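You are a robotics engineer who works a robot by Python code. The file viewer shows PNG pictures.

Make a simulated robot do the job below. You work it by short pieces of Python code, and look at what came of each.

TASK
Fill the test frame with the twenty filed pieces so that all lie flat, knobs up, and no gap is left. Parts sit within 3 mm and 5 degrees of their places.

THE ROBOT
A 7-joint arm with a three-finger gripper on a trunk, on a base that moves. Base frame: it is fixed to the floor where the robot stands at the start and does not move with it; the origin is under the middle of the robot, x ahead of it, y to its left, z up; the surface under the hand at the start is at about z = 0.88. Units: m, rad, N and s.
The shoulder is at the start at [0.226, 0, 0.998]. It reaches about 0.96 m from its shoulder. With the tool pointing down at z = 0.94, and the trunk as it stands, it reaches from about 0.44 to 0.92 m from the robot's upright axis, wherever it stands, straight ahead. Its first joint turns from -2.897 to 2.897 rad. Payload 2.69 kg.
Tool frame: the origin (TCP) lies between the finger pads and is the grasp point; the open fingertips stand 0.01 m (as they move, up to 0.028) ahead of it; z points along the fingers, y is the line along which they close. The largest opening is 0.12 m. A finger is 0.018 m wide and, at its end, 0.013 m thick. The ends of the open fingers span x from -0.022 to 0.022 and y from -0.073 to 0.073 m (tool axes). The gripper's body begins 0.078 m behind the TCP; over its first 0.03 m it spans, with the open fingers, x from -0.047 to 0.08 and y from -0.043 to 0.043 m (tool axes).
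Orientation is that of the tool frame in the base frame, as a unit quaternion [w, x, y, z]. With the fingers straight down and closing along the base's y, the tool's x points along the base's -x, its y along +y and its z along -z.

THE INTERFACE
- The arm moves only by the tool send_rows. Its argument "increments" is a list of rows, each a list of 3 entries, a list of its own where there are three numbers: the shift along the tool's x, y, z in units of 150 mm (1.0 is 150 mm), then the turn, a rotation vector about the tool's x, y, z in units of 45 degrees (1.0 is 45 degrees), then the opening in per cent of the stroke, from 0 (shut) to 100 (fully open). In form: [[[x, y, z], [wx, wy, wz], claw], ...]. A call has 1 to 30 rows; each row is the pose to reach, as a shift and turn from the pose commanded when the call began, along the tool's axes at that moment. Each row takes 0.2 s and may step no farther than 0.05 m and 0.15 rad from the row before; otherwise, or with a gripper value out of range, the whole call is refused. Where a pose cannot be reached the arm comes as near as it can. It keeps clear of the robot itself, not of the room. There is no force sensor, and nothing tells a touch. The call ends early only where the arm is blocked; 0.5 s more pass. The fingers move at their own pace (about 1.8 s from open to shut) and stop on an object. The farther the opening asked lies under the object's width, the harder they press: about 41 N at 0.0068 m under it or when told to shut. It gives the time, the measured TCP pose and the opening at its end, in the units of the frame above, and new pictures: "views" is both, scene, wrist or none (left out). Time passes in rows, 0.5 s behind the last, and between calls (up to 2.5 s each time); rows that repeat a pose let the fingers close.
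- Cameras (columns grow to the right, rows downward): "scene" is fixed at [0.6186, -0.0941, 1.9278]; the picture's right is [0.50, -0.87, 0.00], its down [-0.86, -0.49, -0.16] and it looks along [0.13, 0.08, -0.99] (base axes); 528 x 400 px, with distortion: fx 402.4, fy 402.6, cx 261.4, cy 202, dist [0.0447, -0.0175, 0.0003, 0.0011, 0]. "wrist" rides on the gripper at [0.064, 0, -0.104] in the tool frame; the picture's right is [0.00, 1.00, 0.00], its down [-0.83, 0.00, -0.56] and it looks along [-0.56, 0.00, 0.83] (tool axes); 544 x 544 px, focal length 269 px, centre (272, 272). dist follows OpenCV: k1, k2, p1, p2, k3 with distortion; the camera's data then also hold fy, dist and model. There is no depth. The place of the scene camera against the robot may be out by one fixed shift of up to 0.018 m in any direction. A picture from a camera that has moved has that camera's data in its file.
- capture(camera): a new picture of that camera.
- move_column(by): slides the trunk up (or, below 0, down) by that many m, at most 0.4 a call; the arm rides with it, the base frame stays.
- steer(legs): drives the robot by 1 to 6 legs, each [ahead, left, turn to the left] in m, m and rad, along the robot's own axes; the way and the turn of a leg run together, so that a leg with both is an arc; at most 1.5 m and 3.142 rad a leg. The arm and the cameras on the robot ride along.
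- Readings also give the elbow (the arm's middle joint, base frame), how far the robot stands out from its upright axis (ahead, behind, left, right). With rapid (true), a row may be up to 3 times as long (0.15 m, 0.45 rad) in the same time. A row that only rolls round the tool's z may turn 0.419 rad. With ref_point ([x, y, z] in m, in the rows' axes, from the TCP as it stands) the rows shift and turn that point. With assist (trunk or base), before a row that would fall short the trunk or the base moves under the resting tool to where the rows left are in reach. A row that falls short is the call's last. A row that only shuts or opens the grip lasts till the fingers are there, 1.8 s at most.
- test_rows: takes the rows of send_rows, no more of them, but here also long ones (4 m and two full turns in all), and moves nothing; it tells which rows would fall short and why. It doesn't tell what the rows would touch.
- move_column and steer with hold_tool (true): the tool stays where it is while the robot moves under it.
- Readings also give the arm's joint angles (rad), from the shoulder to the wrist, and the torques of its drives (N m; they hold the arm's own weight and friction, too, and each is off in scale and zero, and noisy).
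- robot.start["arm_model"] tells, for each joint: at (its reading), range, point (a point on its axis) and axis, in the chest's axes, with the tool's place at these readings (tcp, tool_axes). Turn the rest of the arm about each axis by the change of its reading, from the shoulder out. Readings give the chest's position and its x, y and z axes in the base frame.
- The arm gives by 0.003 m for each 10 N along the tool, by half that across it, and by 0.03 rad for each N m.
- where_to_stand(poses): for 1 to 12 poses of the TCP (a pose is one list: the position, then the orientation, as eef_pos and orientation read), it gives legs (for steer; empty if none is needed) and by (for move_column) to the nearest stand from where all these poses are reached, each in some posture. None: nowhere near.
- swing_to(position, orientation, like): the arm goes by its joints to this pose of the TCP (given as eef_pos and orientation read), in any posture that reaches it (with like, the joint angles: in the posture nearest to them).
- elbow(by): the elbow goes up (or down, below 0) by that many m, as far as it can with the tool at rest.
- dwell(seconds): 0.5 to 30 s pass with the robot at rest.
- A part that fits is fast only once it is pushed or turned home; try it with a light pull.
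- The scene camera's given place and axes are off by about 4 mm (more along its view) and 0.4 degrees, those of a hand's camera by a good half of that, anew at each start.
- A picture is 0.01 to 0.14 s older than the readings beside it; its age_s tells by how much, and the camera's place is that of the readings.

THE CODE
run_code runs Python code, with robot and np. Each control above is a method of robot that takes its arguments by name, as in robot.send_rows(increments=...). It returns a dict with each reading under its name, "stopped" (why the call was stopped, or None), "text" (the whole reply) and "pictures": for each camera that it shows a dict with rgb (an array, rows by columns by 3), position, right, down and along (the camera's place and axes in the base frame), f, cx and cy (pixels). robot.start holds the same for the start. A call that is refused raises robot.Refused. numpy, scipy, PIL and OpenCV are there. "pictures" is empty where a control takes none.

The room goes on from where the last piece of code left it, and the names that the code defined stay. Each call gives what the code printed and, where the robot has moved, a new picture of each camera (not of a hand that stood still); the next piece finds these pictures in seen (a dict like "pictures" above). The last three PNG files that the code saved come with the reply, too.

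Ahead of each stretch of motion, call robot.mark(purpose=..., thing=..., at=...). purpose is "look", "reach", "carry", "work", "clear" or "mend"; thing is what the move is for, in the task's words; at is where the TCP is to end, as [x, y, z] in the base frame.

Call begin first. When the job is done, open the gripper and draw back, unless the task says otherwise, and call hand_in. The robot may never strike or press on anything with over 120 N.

Request:
begin()

```text
The code runs in /workdir/runs/start0.
time_s: 0.0
eef_pos: [0.5709, 0.0638, 1.0009]
orientation: [0.0, 0.0, 1.0, 0.0]
grip_width: 0.1201
joint angles: [-1.251, 1.773, 0.997, 2.087, 1.082, 1.943, 2.152]
joint torques: [-0.13, 13.75, -8.26, -3.28, 0.09, -0.1, 0.11]
elbow: [0.3644, 0.3236, 1.0894]
trunk travel left (down, up): [-0.575, 0.038]
robot x, y, heading: [-0.0021, 0.0012, -0.003]
stands out: [0.621, 0.306, 0.388, 0.306]
chest position: [0.1259, 0.0, 0.9969]
chest axes: [[1.0, 0.0, 0.0], [0.0, 1.0, 0.0], [0.0, 0.0, 1.0]]
at 0 s; pictures: scene, wrist
```

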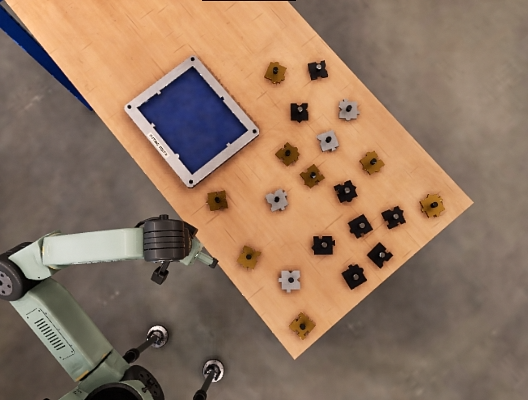

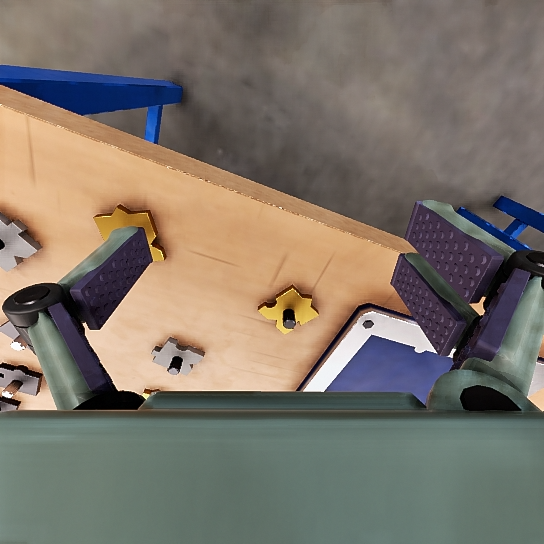

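```python
import numpy as np, cv2, json
from PIL import Image
s=robot.start
print({k:(v if k not in('pictures',) else None) for k,v in s.items()})
for c,p in s['pictures'].items():
    print(c,{k:(v if k!='rgb' else v.shape) for k,v in p.items()})
im=s['pictures']['scene']['rgb']
Image.fromarray(im[30:370,100:490]).resize((390*4,340*4),Image.LANCZOS).save('a.png')
Image.fromarray(s['pictures']['wrist']['rgb']).resize((1088,1088),Image.LANCZOS).save('b.png')
```

```text
{'stopped': None, 'text': 'time_s: 0.0\neef_pos: [0.5709, 0.0638, 1.0009]\norientation: [0.0, 0.0, 1.0, 0.0]\ngrip_width: 0.1201\njoint angles: [-1.251, 1.773, 0.997, 2.087, 1.082, 1.943, 2.152]\njoint torques: [-0.13, 13.75, -8.26, -3.28, 0.09, -0.1, 0.11]\nelbow: [0.3644, 0.3236, 1.0894]\ntrunk travel left (down, up): [-0.575, 0.038]\nrobot x, y, heading: [-0.0021, 0.0012, -0.003]\nstands out: [0.621, 0.306, 0.388, 0.306]\nchest position: [0.1259, 0.0, 0.9969]\nchest axes: [[1.0, 0.0, 0.0], [0.0, 1.0, 0.0], [0.0, 0.0, 1.0]]', 'time_s': 0.0, 'eef_pos': [0.5709, 0.0638, 1.0009], 'orientation': [0.0, 0.0, 1.0, 0.0], 'grip_width': 0.1201, 'joint angles': [-1.251, 1.773, 0.997, 2.087, 1.082, 1.943, 2.152], 'joint torques': [-0.13, 13.75, -8.26, -3.28, 0.09, -0.1, 0.11], 'elbow': [0.3644, 0.3236, 1.0894], 'trunk travel left (down, up)': [-0.575, 0.038], 'robot x, y, heading': [-0.0021, 0.0012, -0.003], 'stands out': [0.621, 0.306, 0.388, 0.306], 'chest position': [0.1259, 0.0, 0.9969], 'chest axes': [[1.0, 0.0, 0.0], [0.0, 1.0, 0.0], [0.0, 0.0, 1.0]], 'pictures': None, 'arm_model': {'at': [-1.25123, 1.77325, 0.99641, 2.08741, 1.0821, 1.94255, 2.15217], 'range': [[-2.86234, 2.86234], [-1.15192, 2.16421], [-2.56563, 2.56563], [0.03491, 2.56563], [-2.86234, 2.86234], [-2.00713, 2.00713], [-3.00197, 3.00197]], 'point':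 [[0.1, 0.0, 0.1], [0.1, 0.0, 0.0], [0.1332, 0.1004, 0.0217], [0.2377, 0.3218, 0.0912], [0.3193, 0.2542, 0.1485], [0.4445, 0.0636, 0.2374], [0.4445, 0.0636, 0.1674]], 'axis': [[0.0, 0.0, -1.0], [0.9494, -0.3141, 0.0], [0.3077, 0.93, 0.2011], [0.5688, -0.0104, -0.8224], [0.5112, -0.7788, 0.3634], [0.8359, 0.5489, 0.0004], [0.0004, 0.0001, -1.0]], 'slides': [False, False, False, False, False, False, False], 'tcp': [0.4446, 0.0636, 0.0021], 'tool_axes': [[-1.0, 0.0004, -0.0004], [0.0004, 1.0, 0.0001], [0.0004, 0.0001, -1.0]]}}
scene {'position': array([ 0.6186, -0.0941,  1.9278]), 'right': array([ 0.4999, -0.8661,  0.    ]), 'down': array([-0.8556, -0.4939, -0.1552]), 'along': array([ 0.1344,  0.0776, -0.9879]), 'f': 402.4, 'cx': 261.4, 'cy': 202.0, 'fy': 402.6, 'dist': array([ 0.0447, -0.0175,  0.0003,  0.0011,  0.    ]), 'model': 'radial', 'age_s': 0.04, 'rgb': (400, 528, 3)}
wrist {'position': array([0.5078, 0.0635, 1.1028]), 'right': array([-4.e-03,  1.e+00,  1.e-04]), 'down': array([0.8311, 0.0034, 0.5561]), 'along': array([ 0.5561,  0.0023, -0.8311]), 'f': 268.9, 'cx': 272.0, 'cy': 272.0, 'age_s': 0.046, 'rgb': (544, 544, 3)}
at 0 s; pictures: a.png, b.png
```

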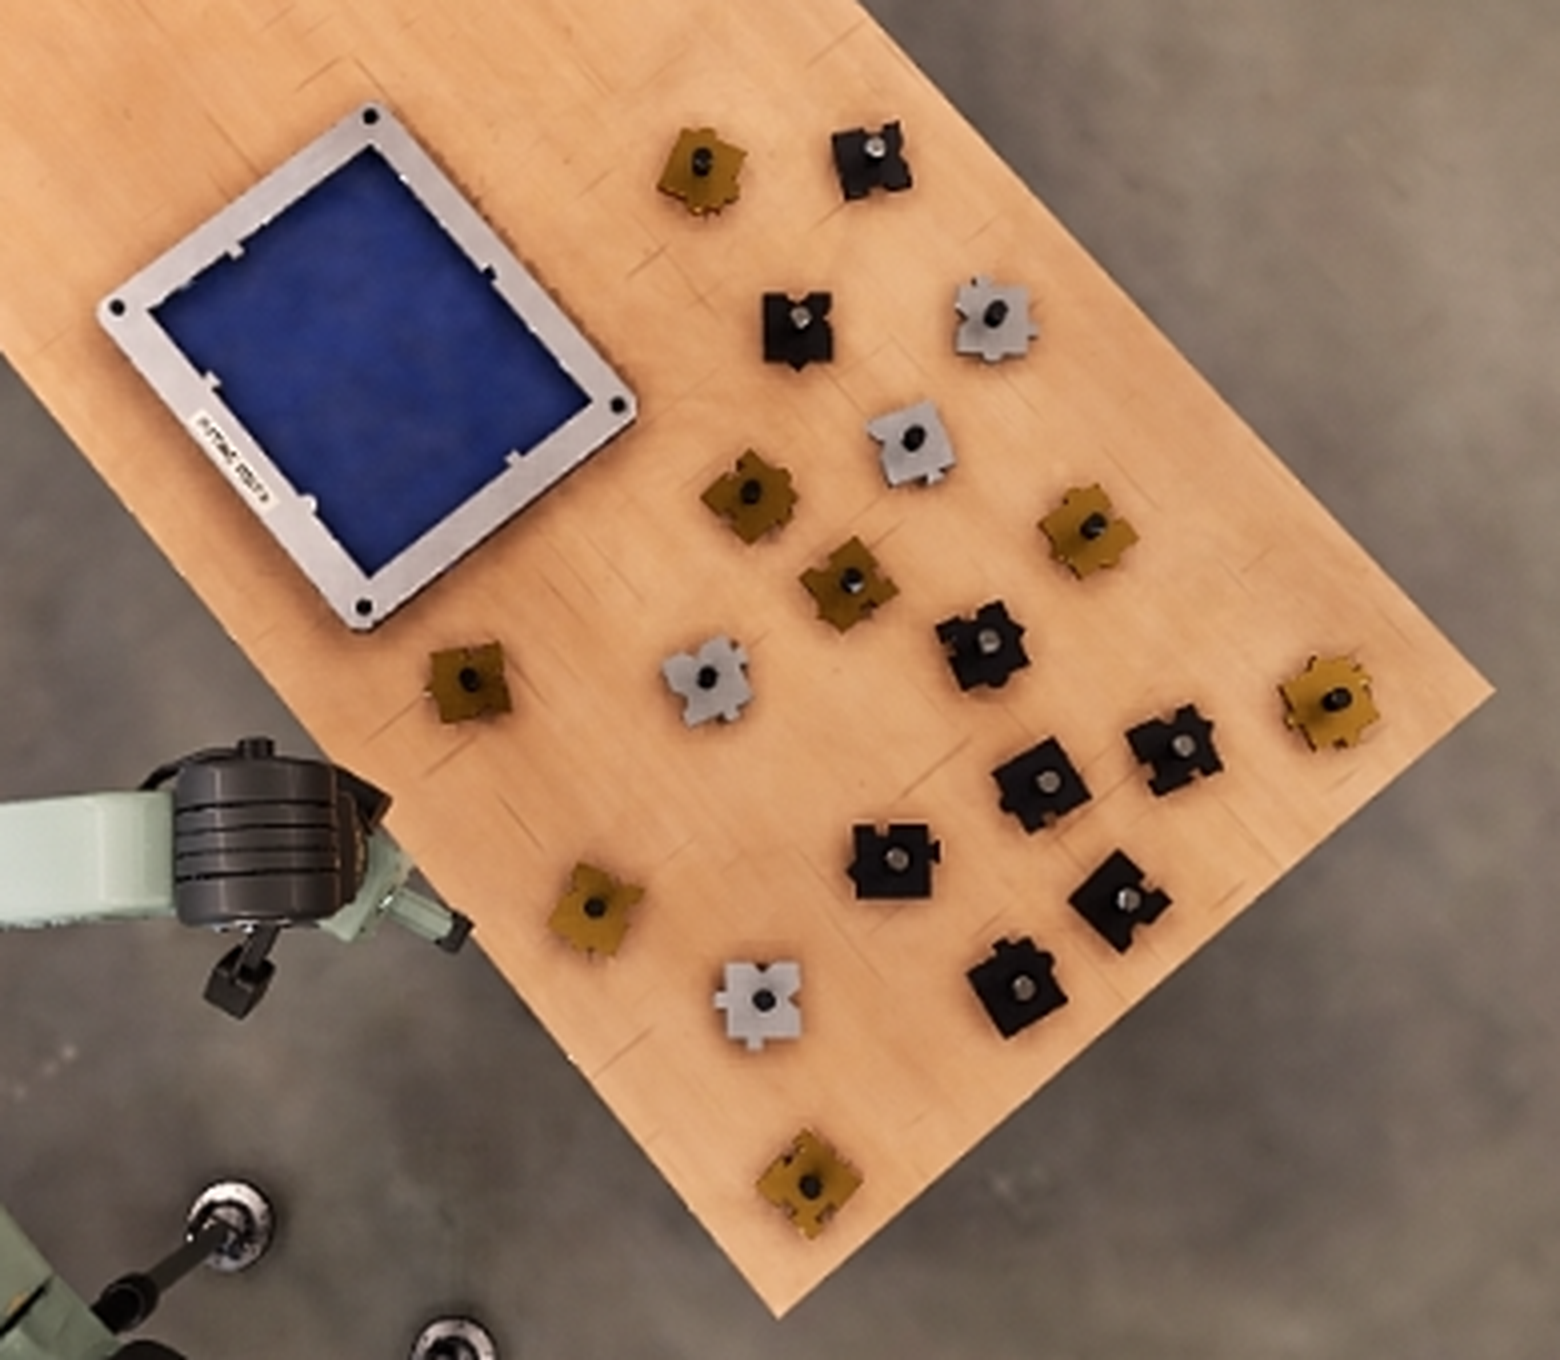

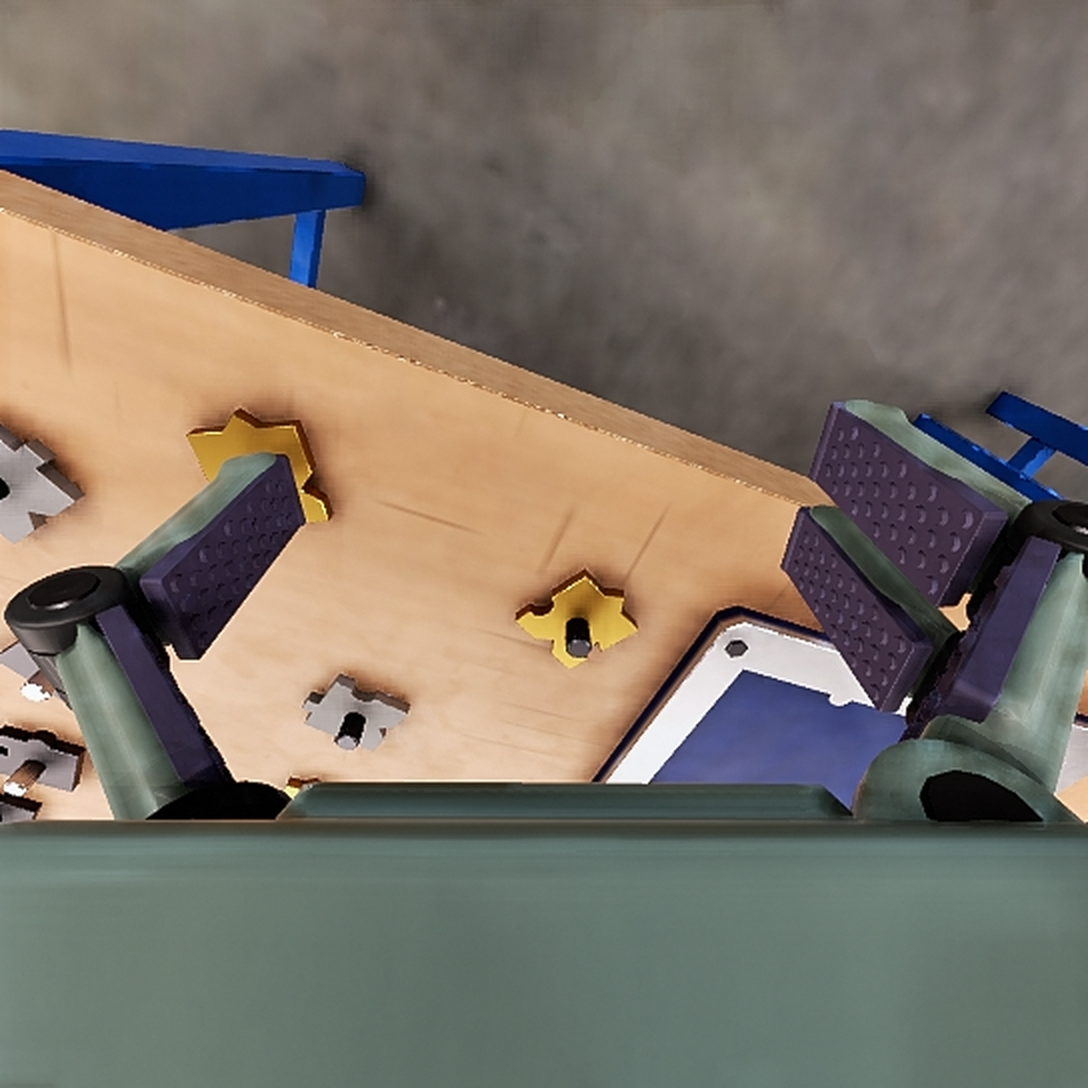

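```python
import time
def proj(cam,P):
    P=np.asarray(P,float); d=P-np.asarray(cam['position'])
    x=d@cam['right']; y=d@cam['down']; z=d@cam['along']
    x=x/z; y=y/z
    if 'dist' in cam and cam['dist'] is not None:
        k1,k2,p1,p2,k3=cam['dist']; r2=x*x+y*y
        rad=1+k1*r2+k2*r2*r2+k3*r2**3
        x,y=x*rad+2*p1*x*y+p2*(r2+2*x*x), y*rad+p1*(r2+2*y*y)+2*p2*x*y
    return np.stack([cam['cx']+cam['f']*x, cam['cy']+cam.get('fy',cam['f'])*y],-1)
def ray(cam,uv):
    uv=np.asarray(uv,float)
    x=(uv[...,0]-cam['cx'])/cam['f']; y=(uv[...,1]-cam['cy'])/cam.get('fy',cam['f'])
    if 'dist' in cam and cam['dist'] is not None:
        k1,k2,p1,p2,k3=cam['dist']; x0,y0=x.copy(),y.copy()
        for _ in range(8):
            r2=x*x+y*y; rad=1+k1*r2+k2*r2*r2+k3*r2**3
            x,y=(x0-2*p1*x*y-p2*(r2+2*x*x))/rad,(y0-p1*(r2+2*y*y)-2*p2*x*y)/rad
    return x[...,None]*cam['right']+y[...,None]*cam['down']+cam['along']
def back(cam,uv,z):
    r=ray(cam,uv); t=(z-cam['position'][2])/r[...,2]
    return cam['position']+r*t[...,None]
def rect(cam,c,size,res,z,ang=0,img=None,interp=cv2.INTER_CUBIC):
    # top view: image right = local +u (angle ang from base x), image up = local +v
    w,h=(size,size) if np.isscalar(size) else size
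    nx,ny=int(round(w/res)),int(round(h/res))
    u,v=np.meshgrid((np.arange(nx)-(nx-1)/2)*res,-(np.arange(ny)-(ny-1)/2)*res)
    ca,sa=np.cos(ang),np.sin(ang)
    P=np.stack([c[0]+ca*u-sa*v,c[1]+sa*u+ca*v,np.full_like(u,z)],-1)
    uv=proj(cam,P).astype(np.float32)
    return cv2.remap(cam['rgb'] if img is None else img,uv[...,0],uv[...,1],interp)
sc=s['pictures']['scene']
ims=[]
for i in range(8):
    r=robot.capture(camera='scene'); ims.append(r['pictures']['scene']['rgb'].astype(float))
print(r['time_s'], [np.abs(a-ims[0]).mean() for a in ims])
avg=np.mean(ims,0).astype(np.uint8)
sc0=dict(sc); sc0['rgb']=avg
px=np.array([(702,165),(872,160),(797,328),(995,320),(914,445),(751,497),(1088,531),(849,584),(984,646),(470,683),(708,683),(1330,704),(1176,750),(1041,785),(892,861),(1120,902),(596,910),(1017,988),(763,1002),(809,1183)])/4+[100-.375,30-.375]
P0=back(sc,px,0.886)
print(np.round(P0,3))
fr=np.array([(372,145),(592,404),(370,578),(148,315)])/4+[100-.375,30-.375]
F0=back(sc,fr,0.89); print(F0, np.linalg.norm(F0-np.roll(F0,1,0),axis=1))
tb=np.array([(1495,690),(780,1318),(0,352),(857,0)])/4+[100-.375,30-.375]
print(back(sc,tb,0.88))
Image.fromarray(rect(sc0,(0.78,-0.1),(1.0,0.8),0.0006,0.886,ang=-np.pi/2)).save('a.png')
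```

```text
Traceback (most recent call last):
  File "code2", line 37, in <module>
    print(r['time_s'], [np.abs(a-ims[0]).mean() for a in ims])
          ~^^^^^^^^^^
KeyError: 'time_s'
at 0 s; pictures: none, as the robot has not moved
```

```python
print(r.keys(), [np.abs(a-ims[0]).mean() for a in ims])
avg=np.mean(ims,0).astype(np.uint8)
sc0=dict(sc); sc0['rgb']=avg
px=np.array([(702,165),(872,160),(797,328),(995,320),(914,445),(751,497),(1088,531),(849,584),(984,646),(470,683),(708,683),(1330,704),(1176,750),(1041,785),(892,861),(1120,902),(596,910),(1017,988),(763,1002),(809,1183)])/4+[100-.375,30-.375]
P0=back(sc,px,0.886)
print(np.round(P0,3))
fr=np.array([(372,145),(592,404),(370,578),(148,315)])/4+[100-.375,30-.375]
F0=back(sc,fr,0.89); print(F0, np.linalg.norm(F0-np.roll(F0,1,0),axis=1))
tb=np.array([(1495,690),(780,1318),(0,352),(857,0)])/4+[100-.375,30-.375]
print(back(sc,tb,0.88))
Image.fromarray(rect(sc0,(0.78,-0.1),(1.0,0.8),0.0006,0.886,ang=-np.pi/2)).save('a.png')
```

```text
dict_keys(['stopped', 'text', 'taken', 'pictures']) [np.float64(0.0), np.float64(0.7979040404040404), np.float64(0.7980476641414141), np.float64(0.7991161616161616), np.float64(0.7985653409090909), np.float64(0.7974984217171717), np.float64(0.8003267045454545), np.float64(0.7965924873737373)]
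[[ 1.095  0.138  0.886]
 [ 1.156  0.038  0.886]
 [ 1.026  0.024  0.886]
 [ 1.097 -0.09   0.886]
 [ 0.993 -0.084  0.886]
 [ 0.908 -0.007  0.886]
 [ 0.998 -0.212  0.886]
 [ 0.888 -0.093  0.886]
 [ 0.896 -0.189  0.886]
 [ 0.706  0.09   0.886]
 [ 0.784 -0.045  0.886]
 [ 0.974 -0.401  0.886]
 [ 0.897 -0.329  0.886]
 [ 0.834 -0.264  0.886]
 [ 0.742 -0.204  0.886]
 [ 0.792 -0.342  0.886]
 [ 0.62  -0.055  0.886]
 [ 0.712 -0.311  0.886]
 [ 0.623 -0.176  0.886]
 [ 0.542 -0.255  0.886]]
[[0.9924954  0.33965133 0.89      ]
 [0.90905149 0.11628557 0.89      ]
 [0.73287556 0.18281597 0.89      ]
 [0.81273216 0.40638051 0.89      ]] [0.1917488  0.23844318 0.18831955 0.23739878]
[[ 1.03677406 -0.48981439  0.88      ]
 [ 0.46237841 -0.27871885  0.88      ]
 [ 0.74232588  0.48290541  0.88      ]
 [ 1.25771427  0.1053951   0.88      ]]
at 0 s; pictures: a.png
```

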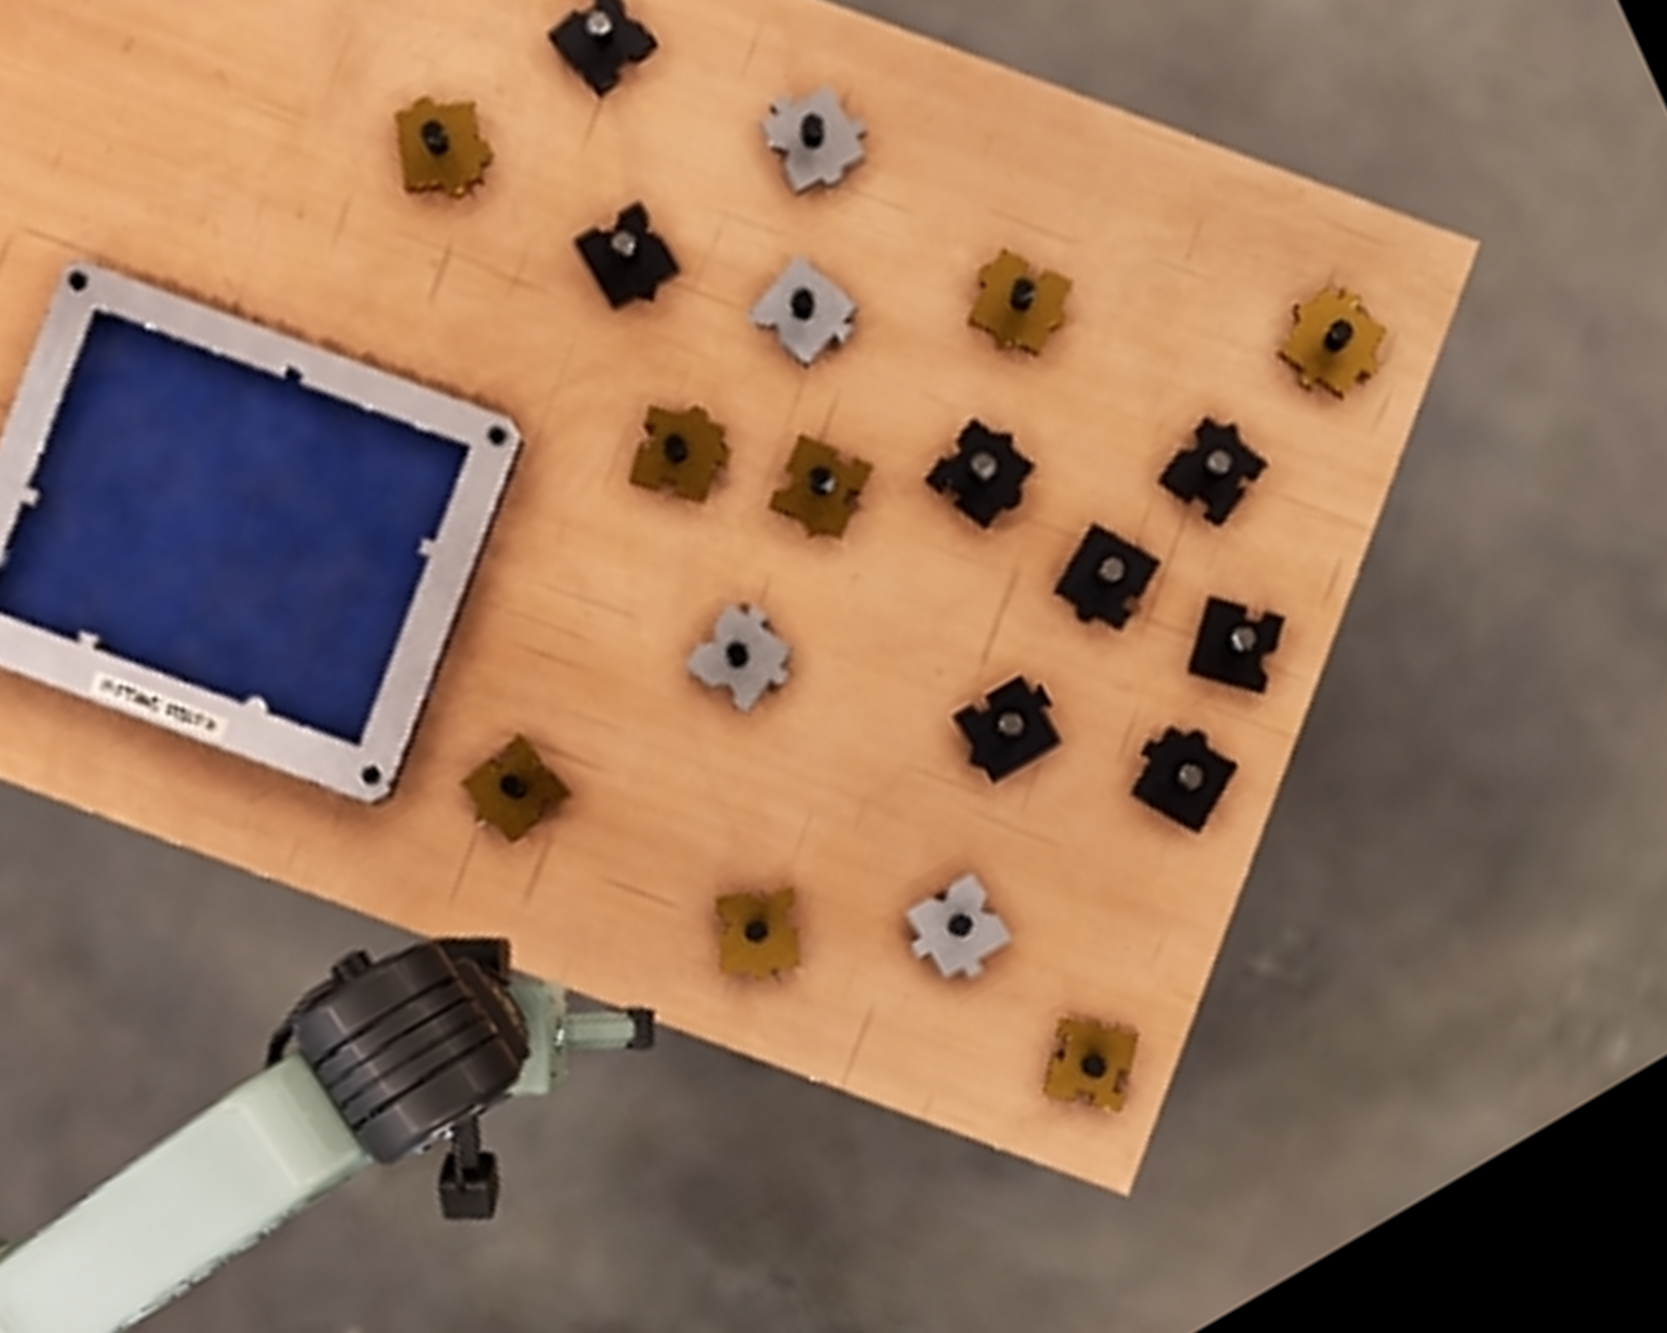

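```python
wr=s['pictures']['wrist']
Image.fromarray(wr['rgb'][190:400,70:460]).resize((390*4,210*4),Image.BICUBIC).save('a.png')
Image.fromarray(rect(wr,(0.70,0.03),(0.5,0.3),0.0003,0.886,ang=-np.pi/2)).save('b.png')
tiles=[rect(sc0,p,0.08,0.00025,0.886) for p in P0]
def sheet(tiles,n,labels=None):
    tiles=[t.copy() for t in tiles]
    for i,t in enumerate(tiles): cv2.putText(t,str(i if labels is None else labels[i]),(4,20),0,0.7,(255,255,255),2)
    while len(tiles)%n: tiles.append(np.zeros_like(tiles[0]))
    return np.vstack([np.hstack(tiles[i:i+n]) for i in range(0,len(tiles),n)])
Image.fromarray(sheet(tiles,5)).save('c.png')
import os; print(os.cpu_count())
```

```text
2
at 0 s; pictures: a.png, b.png, c.png
```

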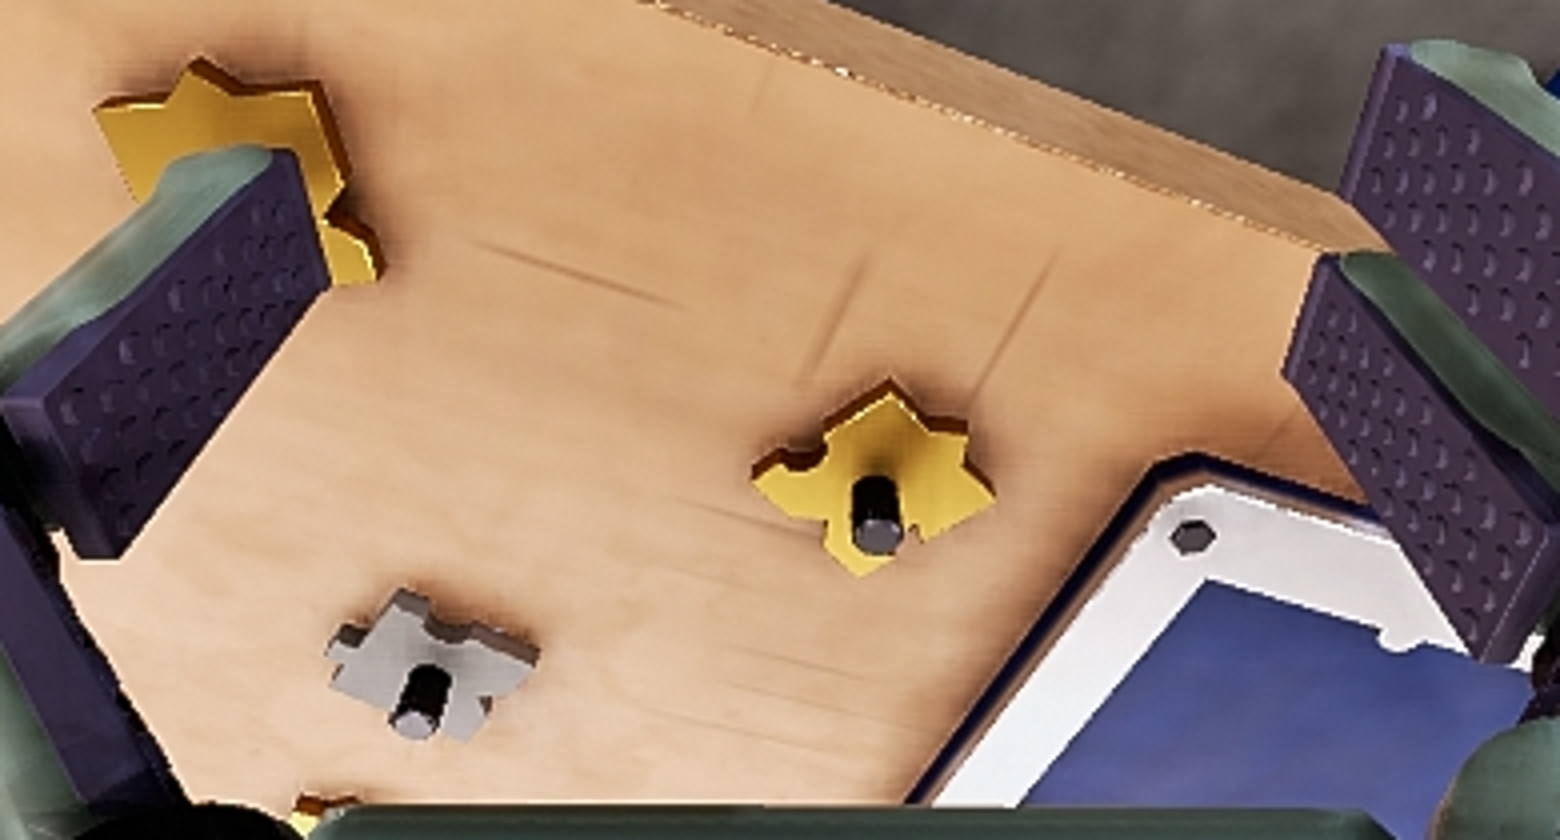

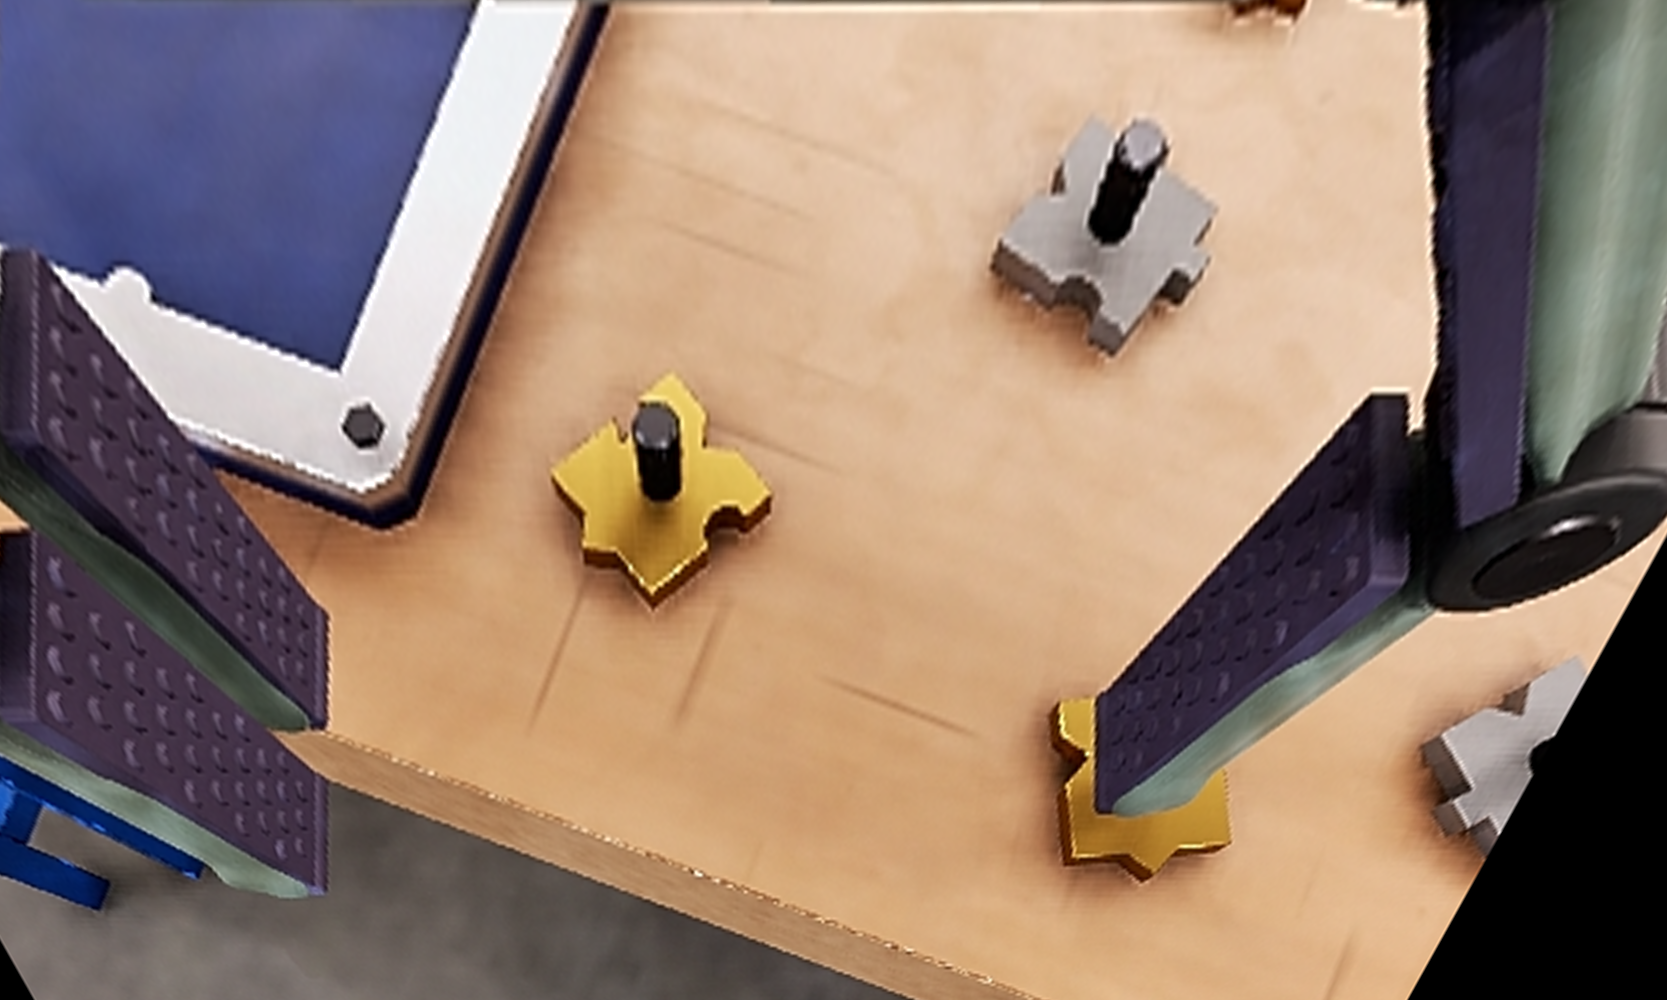

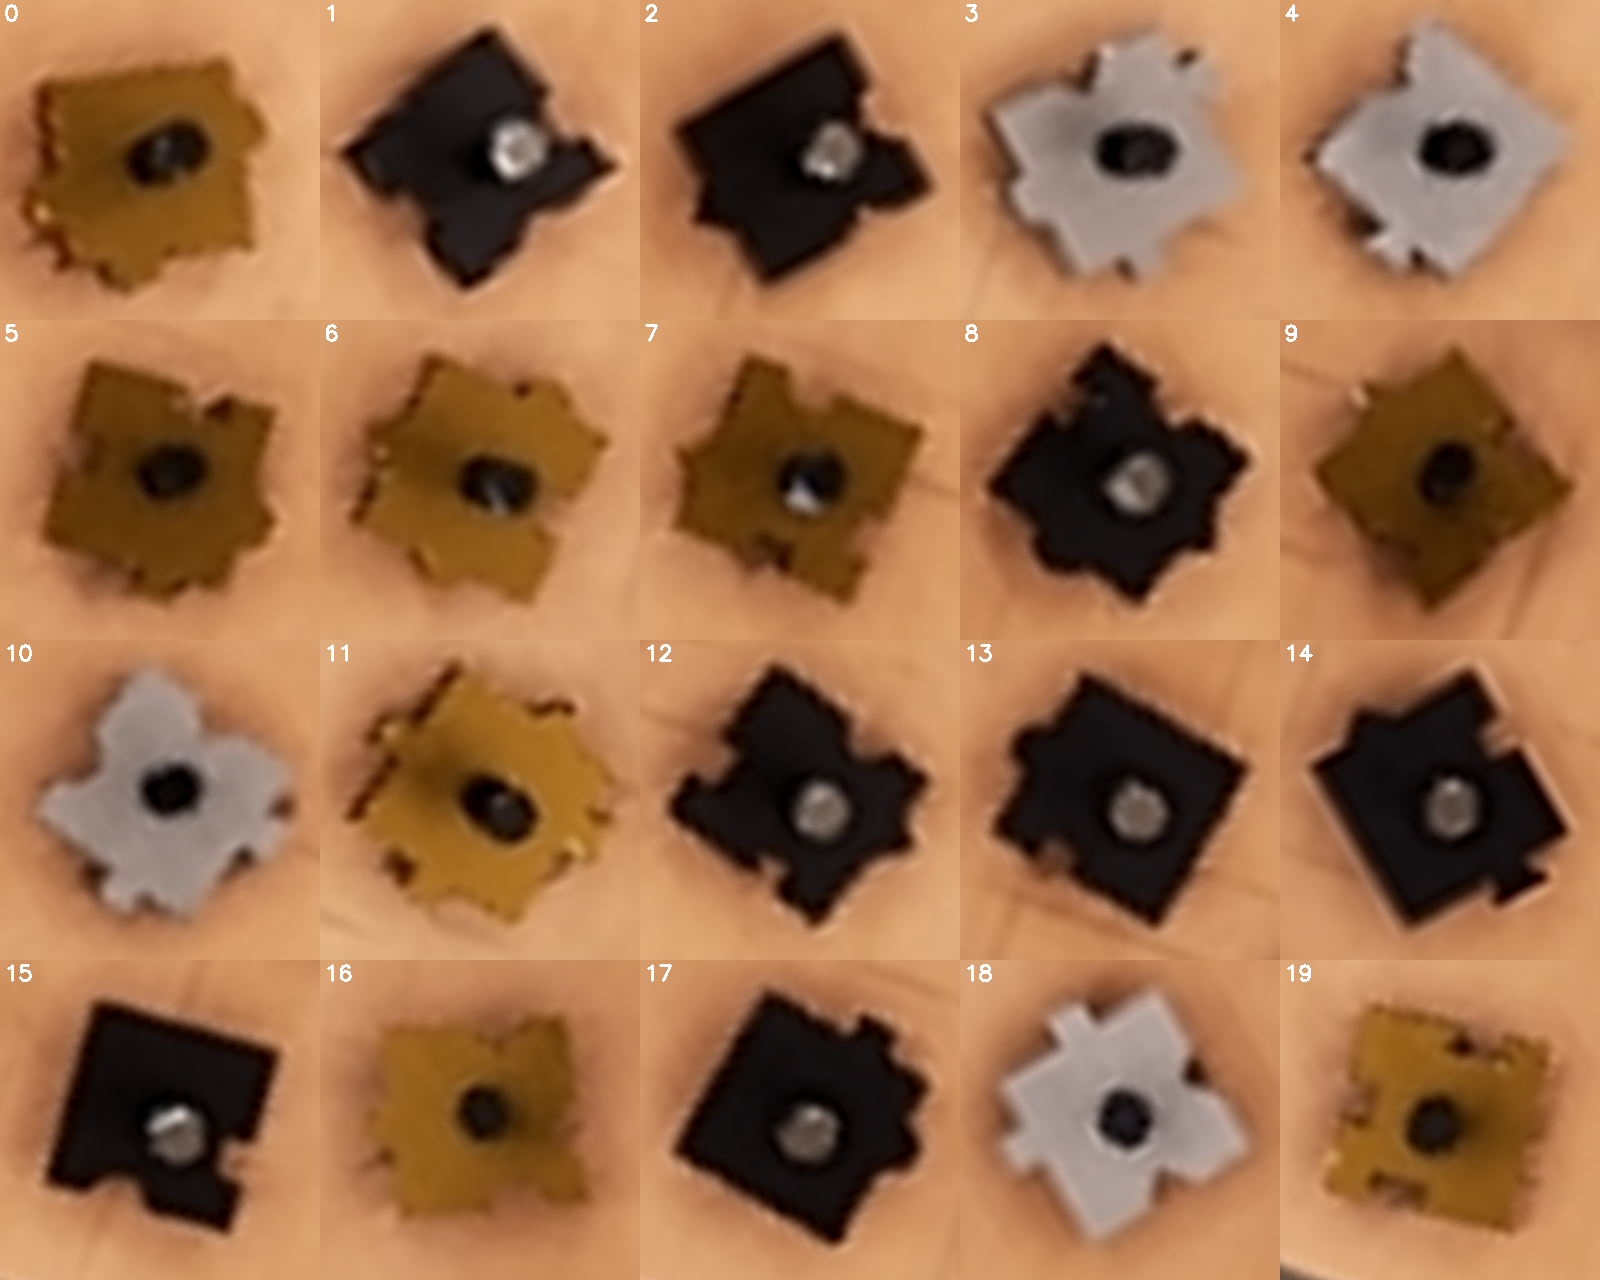

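```python
from scipy.spatial.transform import Rotation as Rot
def Rdown(yaw):
    # yaw 0: tool x = -base x, tool y = +base y
    return Rot.from_euler('z',yaw).as_matrix()@np.diag([-1.,1,-1])
def quat(R):
    q=Rot.from_matrix(R).as_quat(); return [float(q[3]),float(q[0]),float(q[1]),float(q[2])]
def qmat(q): return Rot.from_quat([q[1],q[2],q[3],q[0]]).as_matrix()
Image.fromarray(avg[190:400,0:300]).resize((1500,1050),Image.BICUBIC).save('a.png')
print(back(sc,np.array([[157,335],[213,370]]),0.05))
poses=[[float(p[0]),float(p[1]),0.91]+quat(Rdown(0)) for p in list(P0[[0,1,3,9,11,16,19,18]])+list(F0)]
w=robot.where_to_stand(poses=poses); print(w)
am=s['arm_model']
AX=np.array(am['axis']); AX/=np.linalg.norm(AX,axis=1)[:,None]; PT=np.array(am['point']); Q0=np.array(am['at']); RG=np.array(am['range'])
def fk(q,all_=False):
    R=np.eye(3); t=np.zeros(3); pts=[];axs=[]
    for i in range(7):
        pts.append(R@PT[i]+t); axs.append(R@AX[i])
        Ri=Rot.from_rotvec(AX[i]*(q[i]-Q0[i])).as_matrix()
        t=t+R@(PT[i]-Ri@PT[i]); R=R@Ri
    p=R@np.array(am['tcp'])+t; Rt=R@np.array(am['tool_axes']).T
    return (p,Rt,np.array(pts),np.array(axs)) if all_ else (p,Rt)
print(fk(Q0,True))
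# table legs from the wrist picture
print(back(wr,np.array([[182,92],[150,143],[155,105],[495,205],[460,210]]),0.0))
```

```text
[[ 0.12117682  0.15700383  0.05      ]
 [ 0.11953931 -0.13576432  0.05      ]]
{'stopped': None, 'text': 'legs: [[0.3, 0.075, 0.0], [0.0, 0.0, -0.262]]\nby: -0.1', 'legs': [[0.3, 0.075, 0.0], [0.0, 0.0, -0.262]], 'by': -0.1, 'pictures': {}}
(array([0.4446, 0.0636, 0.0021]), array([[-1.e+00,  4.e-04,  4.e-04],
       [ 4.e-04,  1.e+00,  1.e-04],
       [-4.e-04,  1.e-04, -1.e+00]]), array([[0.1   , 0.    , 0.1   ],
       [0.1   , 0.    , 0.    ],
       [0.1332, 0.1004, 0.0217],
       [0.2377, 0.3218, 0.0912],
       [0.3193, 0.2542, 0.1485],
       [0.4445, 0.0636, 0.2374],
       [0.4445, 0.0636, 0.1674]]), array([[ 0.00000000e+00,  0.00000000e+00, -1.00000000e+00],
       [ 9.49390900e-01, -3.14096989e-01,  0.00000000e+00],
       [ 3.07696846e-01,  9.29990468e-01,  2.01097939e-01],
       [ 5.68804732e-01, -1.04000865e-02, -8.22406842e-01],
       [ 5.11221871e-01, -7.78833319e-01,  3.63415547e-01],
       [ 8.35891566e-01,  5.48894462e-01,  3.99995964e-04],
       [ 3.99999966e-04,  9.99999915e-05, -9.99999915e-01]]))
[[ 0.50881317 -0.24319962  0.        ]
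 [ 0.66771633 -0.39154312  0.        ]
 [ 0.54687514 -0.34416981  0.        ]
 [ 0.90100403  1.0084064   0.        ]
 [ 0.92360213  0.86901374  0.        ]]
at 0 s; pictures: scene, wrist, a.png
```

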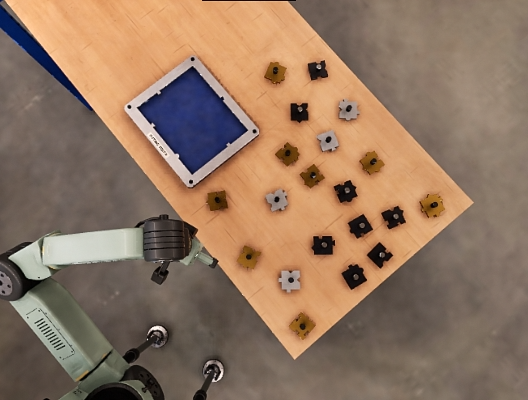

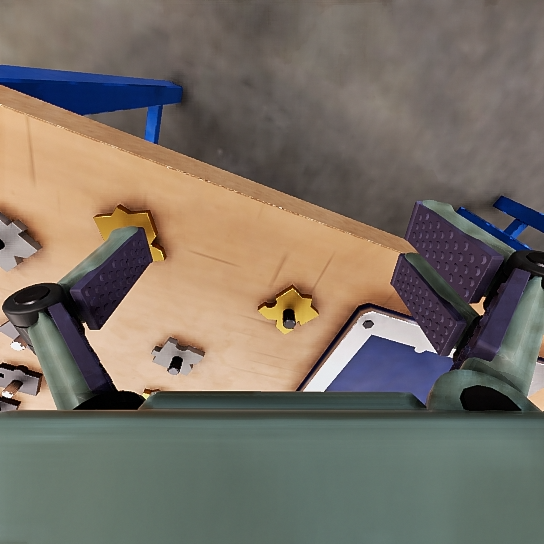

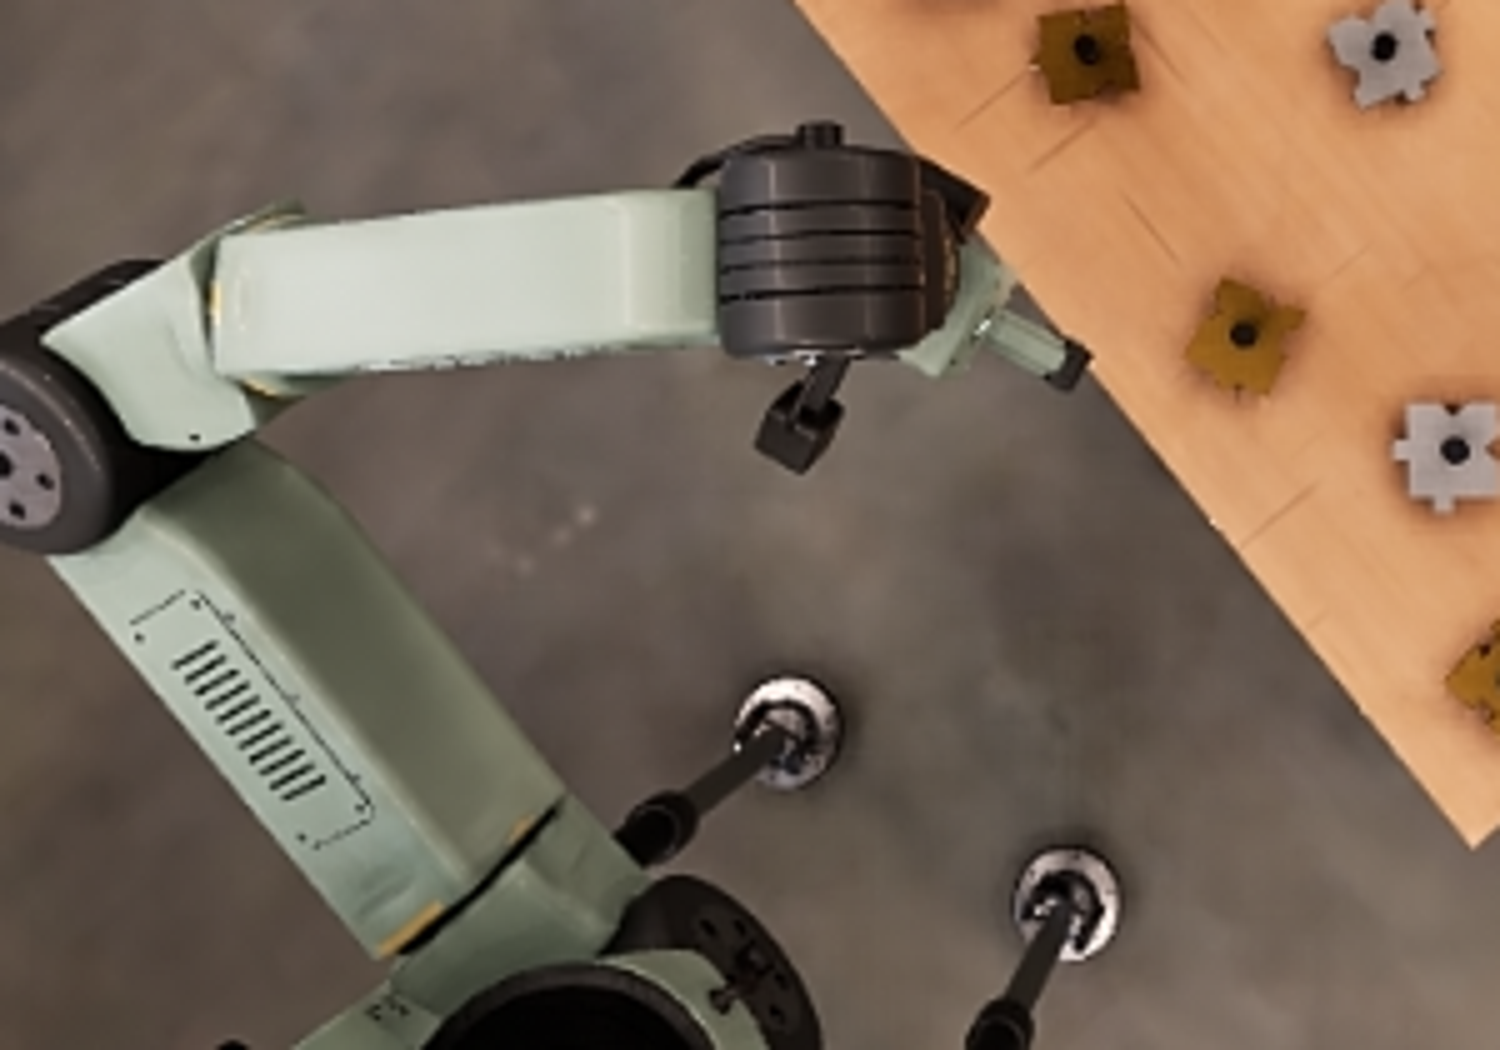

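```python
cmd=[np.array(s['eef_pos'],float),qmat(s['orientation'])]
def row(p,R,g,ref=None):
    p0,R0=cmd if ref is None else ref
    d=R0.T@(np.asarray(p)-p0)/0.15
    w=Rot.from_matrix(R0.T@R).as_rotvec()/(np.pi/4)
    return [[float(x) for x in d],[float(x) for x in w],float(g)]
for B in [(0.2456,0.066),(0.225,0.07)]:
  print('base',B)
  for nm,p in [(i,P0[i]) for i in (1,3,11,16,9,19,18)]+[('F%d'%i,F0[i]) for i in range(4)]:
    q=np.array([p[0]-B[0],p[1]-B[1],0.92])
    rows=[row(q+[0,0,0.05],Rdown(0),30),row(q,Rdown(0),30)]
    t=robot.test_rows(increments=rows)
    print(nm,np.round(np.hypot(q[0]-0.226,q[1]),3),t['text'].replace('\n',' | ')[:300])
```

```text
base (0.2456, 0.066)
1 0.685 every row is in reach
3 0.644 every row is in reach
11 0.685 every row is in reach
16 0.192 would fall short: row 2 (row 2: joint 4 at its end (1 is at the shoulder); short by 0.041 m and 0.0 rad; the last pose is in reach with the trunk moved by -0.05 m; with assist the robot looks for a place from which the rows are in reach)
9 0.236 every row is in reach
19 0.328 every row is in reach
18 0.286 every row is in reach
F0 0.588 every row is in reach
F1 0.44 every row is in reach
F2 0.286 every row is in reach
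F3 0.482 every row is in reach
base (0.225, 0.07)
1 0.706 would fall short: row 1 (row 1: the arm is stretched; short by 0.013 m and 0.0 rad; another posture of the arm reaches the last pose; with assist the robot looks for a place from which the rows are in reach)
3 0.665 every row is in reach
11 0.703 would fall short: row 1 (row 1: the arm is stretched; short by 0.011 m and 0.0 rad; another posture of the arm reaches the last pose; with assist the robot looks for a place from which the rows are in reach)
16 0.211 would fall short: row 2 (row 2: joint 4 at its end (1 is at the shoulder); short by 0.021 m and 0.0 rad; the last pose is in reach with the trunk moved by -0.05 m; with assist the robot looks for a place from which the rows are in reach)
9 0.256 every row is in reach
19 0.337 every row is in reach
18 0.301 every row is in reach
F0 0.605 every row is in reach
F1 0.46 every row is in reach
F2 0.304 every row is in reach
F3 0.494 every row is in reach
at 0 s; pictures: scene, wrist
```

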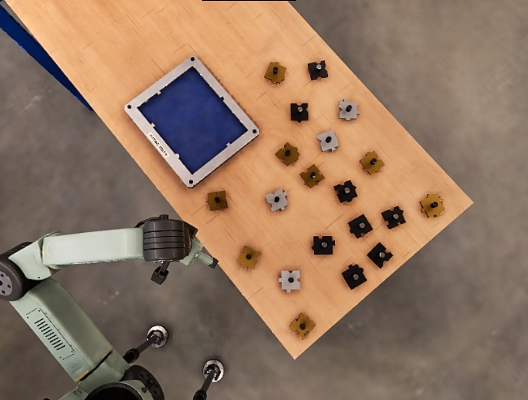

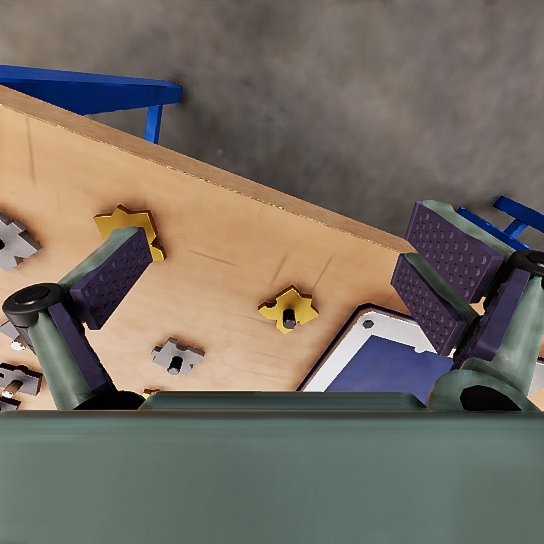

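```python
import pickle
VIEWS=[]
def keep(r,tag,pic=None):
    p=dict(pic if pic is not None else r['pictures']['wrist'])
    p['eef']=np.array(r['eef_pos']); p['R']=qmat(r['orientation']); p['q']=np.array(r['joint angles']); p['grip']=r['grip_width']; p['tag']=tag; p['chest']=np.array(r['chest position'])
    VIEWS.append(p); pickle.dump(p,open('view%03d.pkl'%(len(VIEWS)-1),'wb')); return p
keep(s,'start')
pickle.dump(sc0,open('scene0.pkl','wb'))
robot.mark(purpose='reach',thing='test frame and filed pieces',at=[0.816,0.122,1.001])
r=robot.steer(legs=[[0.245,0.058,0.0]])
print(r['text'])
c=robot.capture(camera='wrist'); v=keep(r,'after steer',c['pictures']['wrist'])
print({k:x for k,x in v.items() if k!='rgb'})
print(v['R'].T@(v['position']-v['eef']))
last=r
```

```text
time_s: 2.1
eef_pos: [0.8147, 0.1232, 1.0002]
orientation: [-0.001, -0.002, 1.0, 0.001]
grip_width: 0.1201
joint angles: [-1.251, 1.773, 0.997, 2.087, 1.082, 1.943, 2.152]
joint torques: [-0.36, 13.7, -8.26, -3.24, 0.11, -0.08, 0.07]
elbow: [0.6087, 0.3824, 1.0896]
trunk travel left (down, up): [-0.575, 0.038]
robot x, y, heading: [0.2434, 0.0583, 0.002]
stands out: [0.621, 0.306, 0.388, 0.306]
chest position: [0.371, 0.0581, 0.9983]
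chest axes: [[1.0, 0.004, -0.0002], [-0.004, 1.0, 0.0], [0.0002, 0.0, 1.0]]
{'position': array([0.7521, 0.1231, 1.1019]), 'right': array([-8.e-03,  1.e+00, -9.e-04]), 'down': array([0.8303, 0.0071, 0.5572]), 'along': array([ 0.5571,  0.0037, -0.8304]), 'f': 268.9, 'cx': 272.0, 'cy': 272.0, 'age_s': 0.023, 'eef': array([0.8147, 0.1232, 1.0002]), 'R': array([[-0.99999   , -0.00399798, -0.00200399],
       [-0.00400198,  0.99999   ,  0.00199599],
       [ 0.00199599,  0.00200399, -0.999996  ]]), 'q': array([-1.251,  1.773,  0.997,  2.087,  1.082,  1.943,  2.152]), 'grip': 0.1201, 'tag': 'after steer', 'chest': array([0.371 , 0.0581, 0.9983])}
[ 0.06280277  0.00035408 -0.10157434]
at 2 s; pictures: scene, wrist
```

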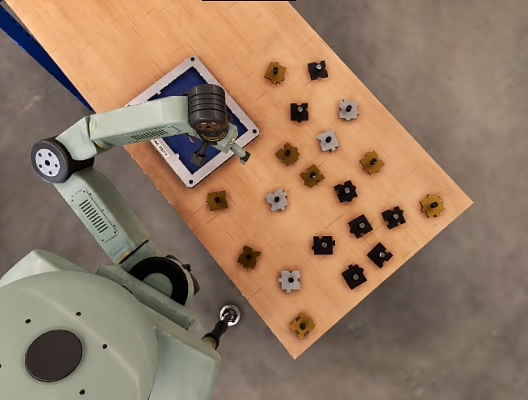

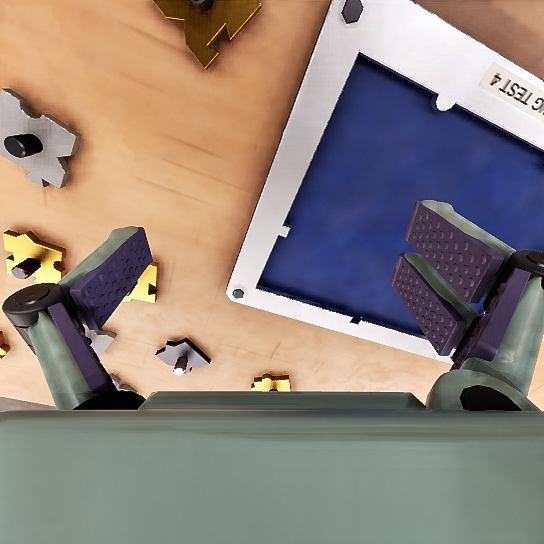

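```python
TY=-0.352
Nv=np.array([np.cos(TY),np.sin(TY),0]); Tv=np.array([-np.sin(TY),np.cos(TY),0]); Zv=np.array([0,0,1.])
def nt(n,t,z): return n*Nv+t*Tv+z*Zv
cmd=[np.array(last['eef_pos'],float),qmat(last['orientation'])]; GR=100.0
LOG=[]
def send(poses,views='none',test=False,**kw):
    global cmd,GR,last
    rows=[row(p,R,g) for p,R,g in poses]
    if test: return robot.test_rows(increments=rows)['text']
    r=robot.send_rows(increments=rows,views=views,**kw)
    last=r
    if r['stopped'] is None:
        cmd=[np.array(poses[-1][0],float),poses[-1][1]]; GR=poses[-1][2]
    else: print('STOPPED',r['stopped'],r['text'])
    e=np.array(r['eef_pos'])-cmd[0]; er=Rot.from_matrix(qmat(r['orientation'])@cmd[1].T).as_rotvec()
    LOG.append((cmd[0].copy(),cmd[1].copy(),e,er,r['joint angles'],r['joint torques'],r['chest position']))
    print('t %.1f'%r['time_s'],'pos',r['eef_pos'],'err mm',np.round(e*1e3,1),'mrad',np.round(er*1e3,1),'grip',r['grip_width'],'q',r['joint angles'],'elb z',r['elbow'][2],'chest',r['chest position'])
    return r
def ease(n):
    u=np.arange(1,n+1)/n; a=0.3
    s_=np.where(u<a,u*u/(2*a),np.where(u>1-a,(1-a)-(1-u)**2/(2*a),u-a/2))/(1-a)
    return s_
def line(p,R,g,vmax=0.045,wmax=0.14,nmin=2):
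    p0,R0=cmd; w=Rot.from_matrix(R0.T@R).as_rotvec()
    n=max(nmin,int(np.ceil(max(np.linalg.norm(p-p0)/vmax,np.linalg.norm(w)/wmax)/0.7)))
    return [(p0+(p-p0)*u,R0@Rot.from_rotvec(w*u).as_matrix(),GR+(g-GR)*u) for u in ease(n)]
def look(tag):
    c=robot.capture(camera='wrist'); return keep(last,tag,c['pictures']['wrist'])
SV=[(0.718,0.54),(1.02,0.39),(0.995,0.04),(0.903,0.13),(0.803,0.09),(0.663,0.05)]
print(robot.test_rows(increments=[row(nt(n,t,1.03),Rdown(TY),100) for n,t in SV])['text'])
p=nt(*SV[0],1.03)
robot.mark(purpose='look',thing='test frame',at=p.tolist())
send(line(p,Rdown(TY),100)); v=look('survey frame')
Image.fromarray(rect(v,nt(0.715,0.54,0),(0.32,0.28),0.00025,0.895,ang=TY-np.pi/2)).save('a.png')
```

```text
every row is in reach
t 3.5 pos [0.8601, 0.26, 1.0296] err mm [-0.1  0.7 -0.4] mrad [-6.6 -2.9  4.3] grip 0.1201 q [-1.419, 1.885, 1.112, 1.759, 1.145, 1.929, 3.0] elb z 1.1239 chest [0.3714, 0.0582, 0.9986]
at 3 s; pictures: scene, wrist, a.png
```

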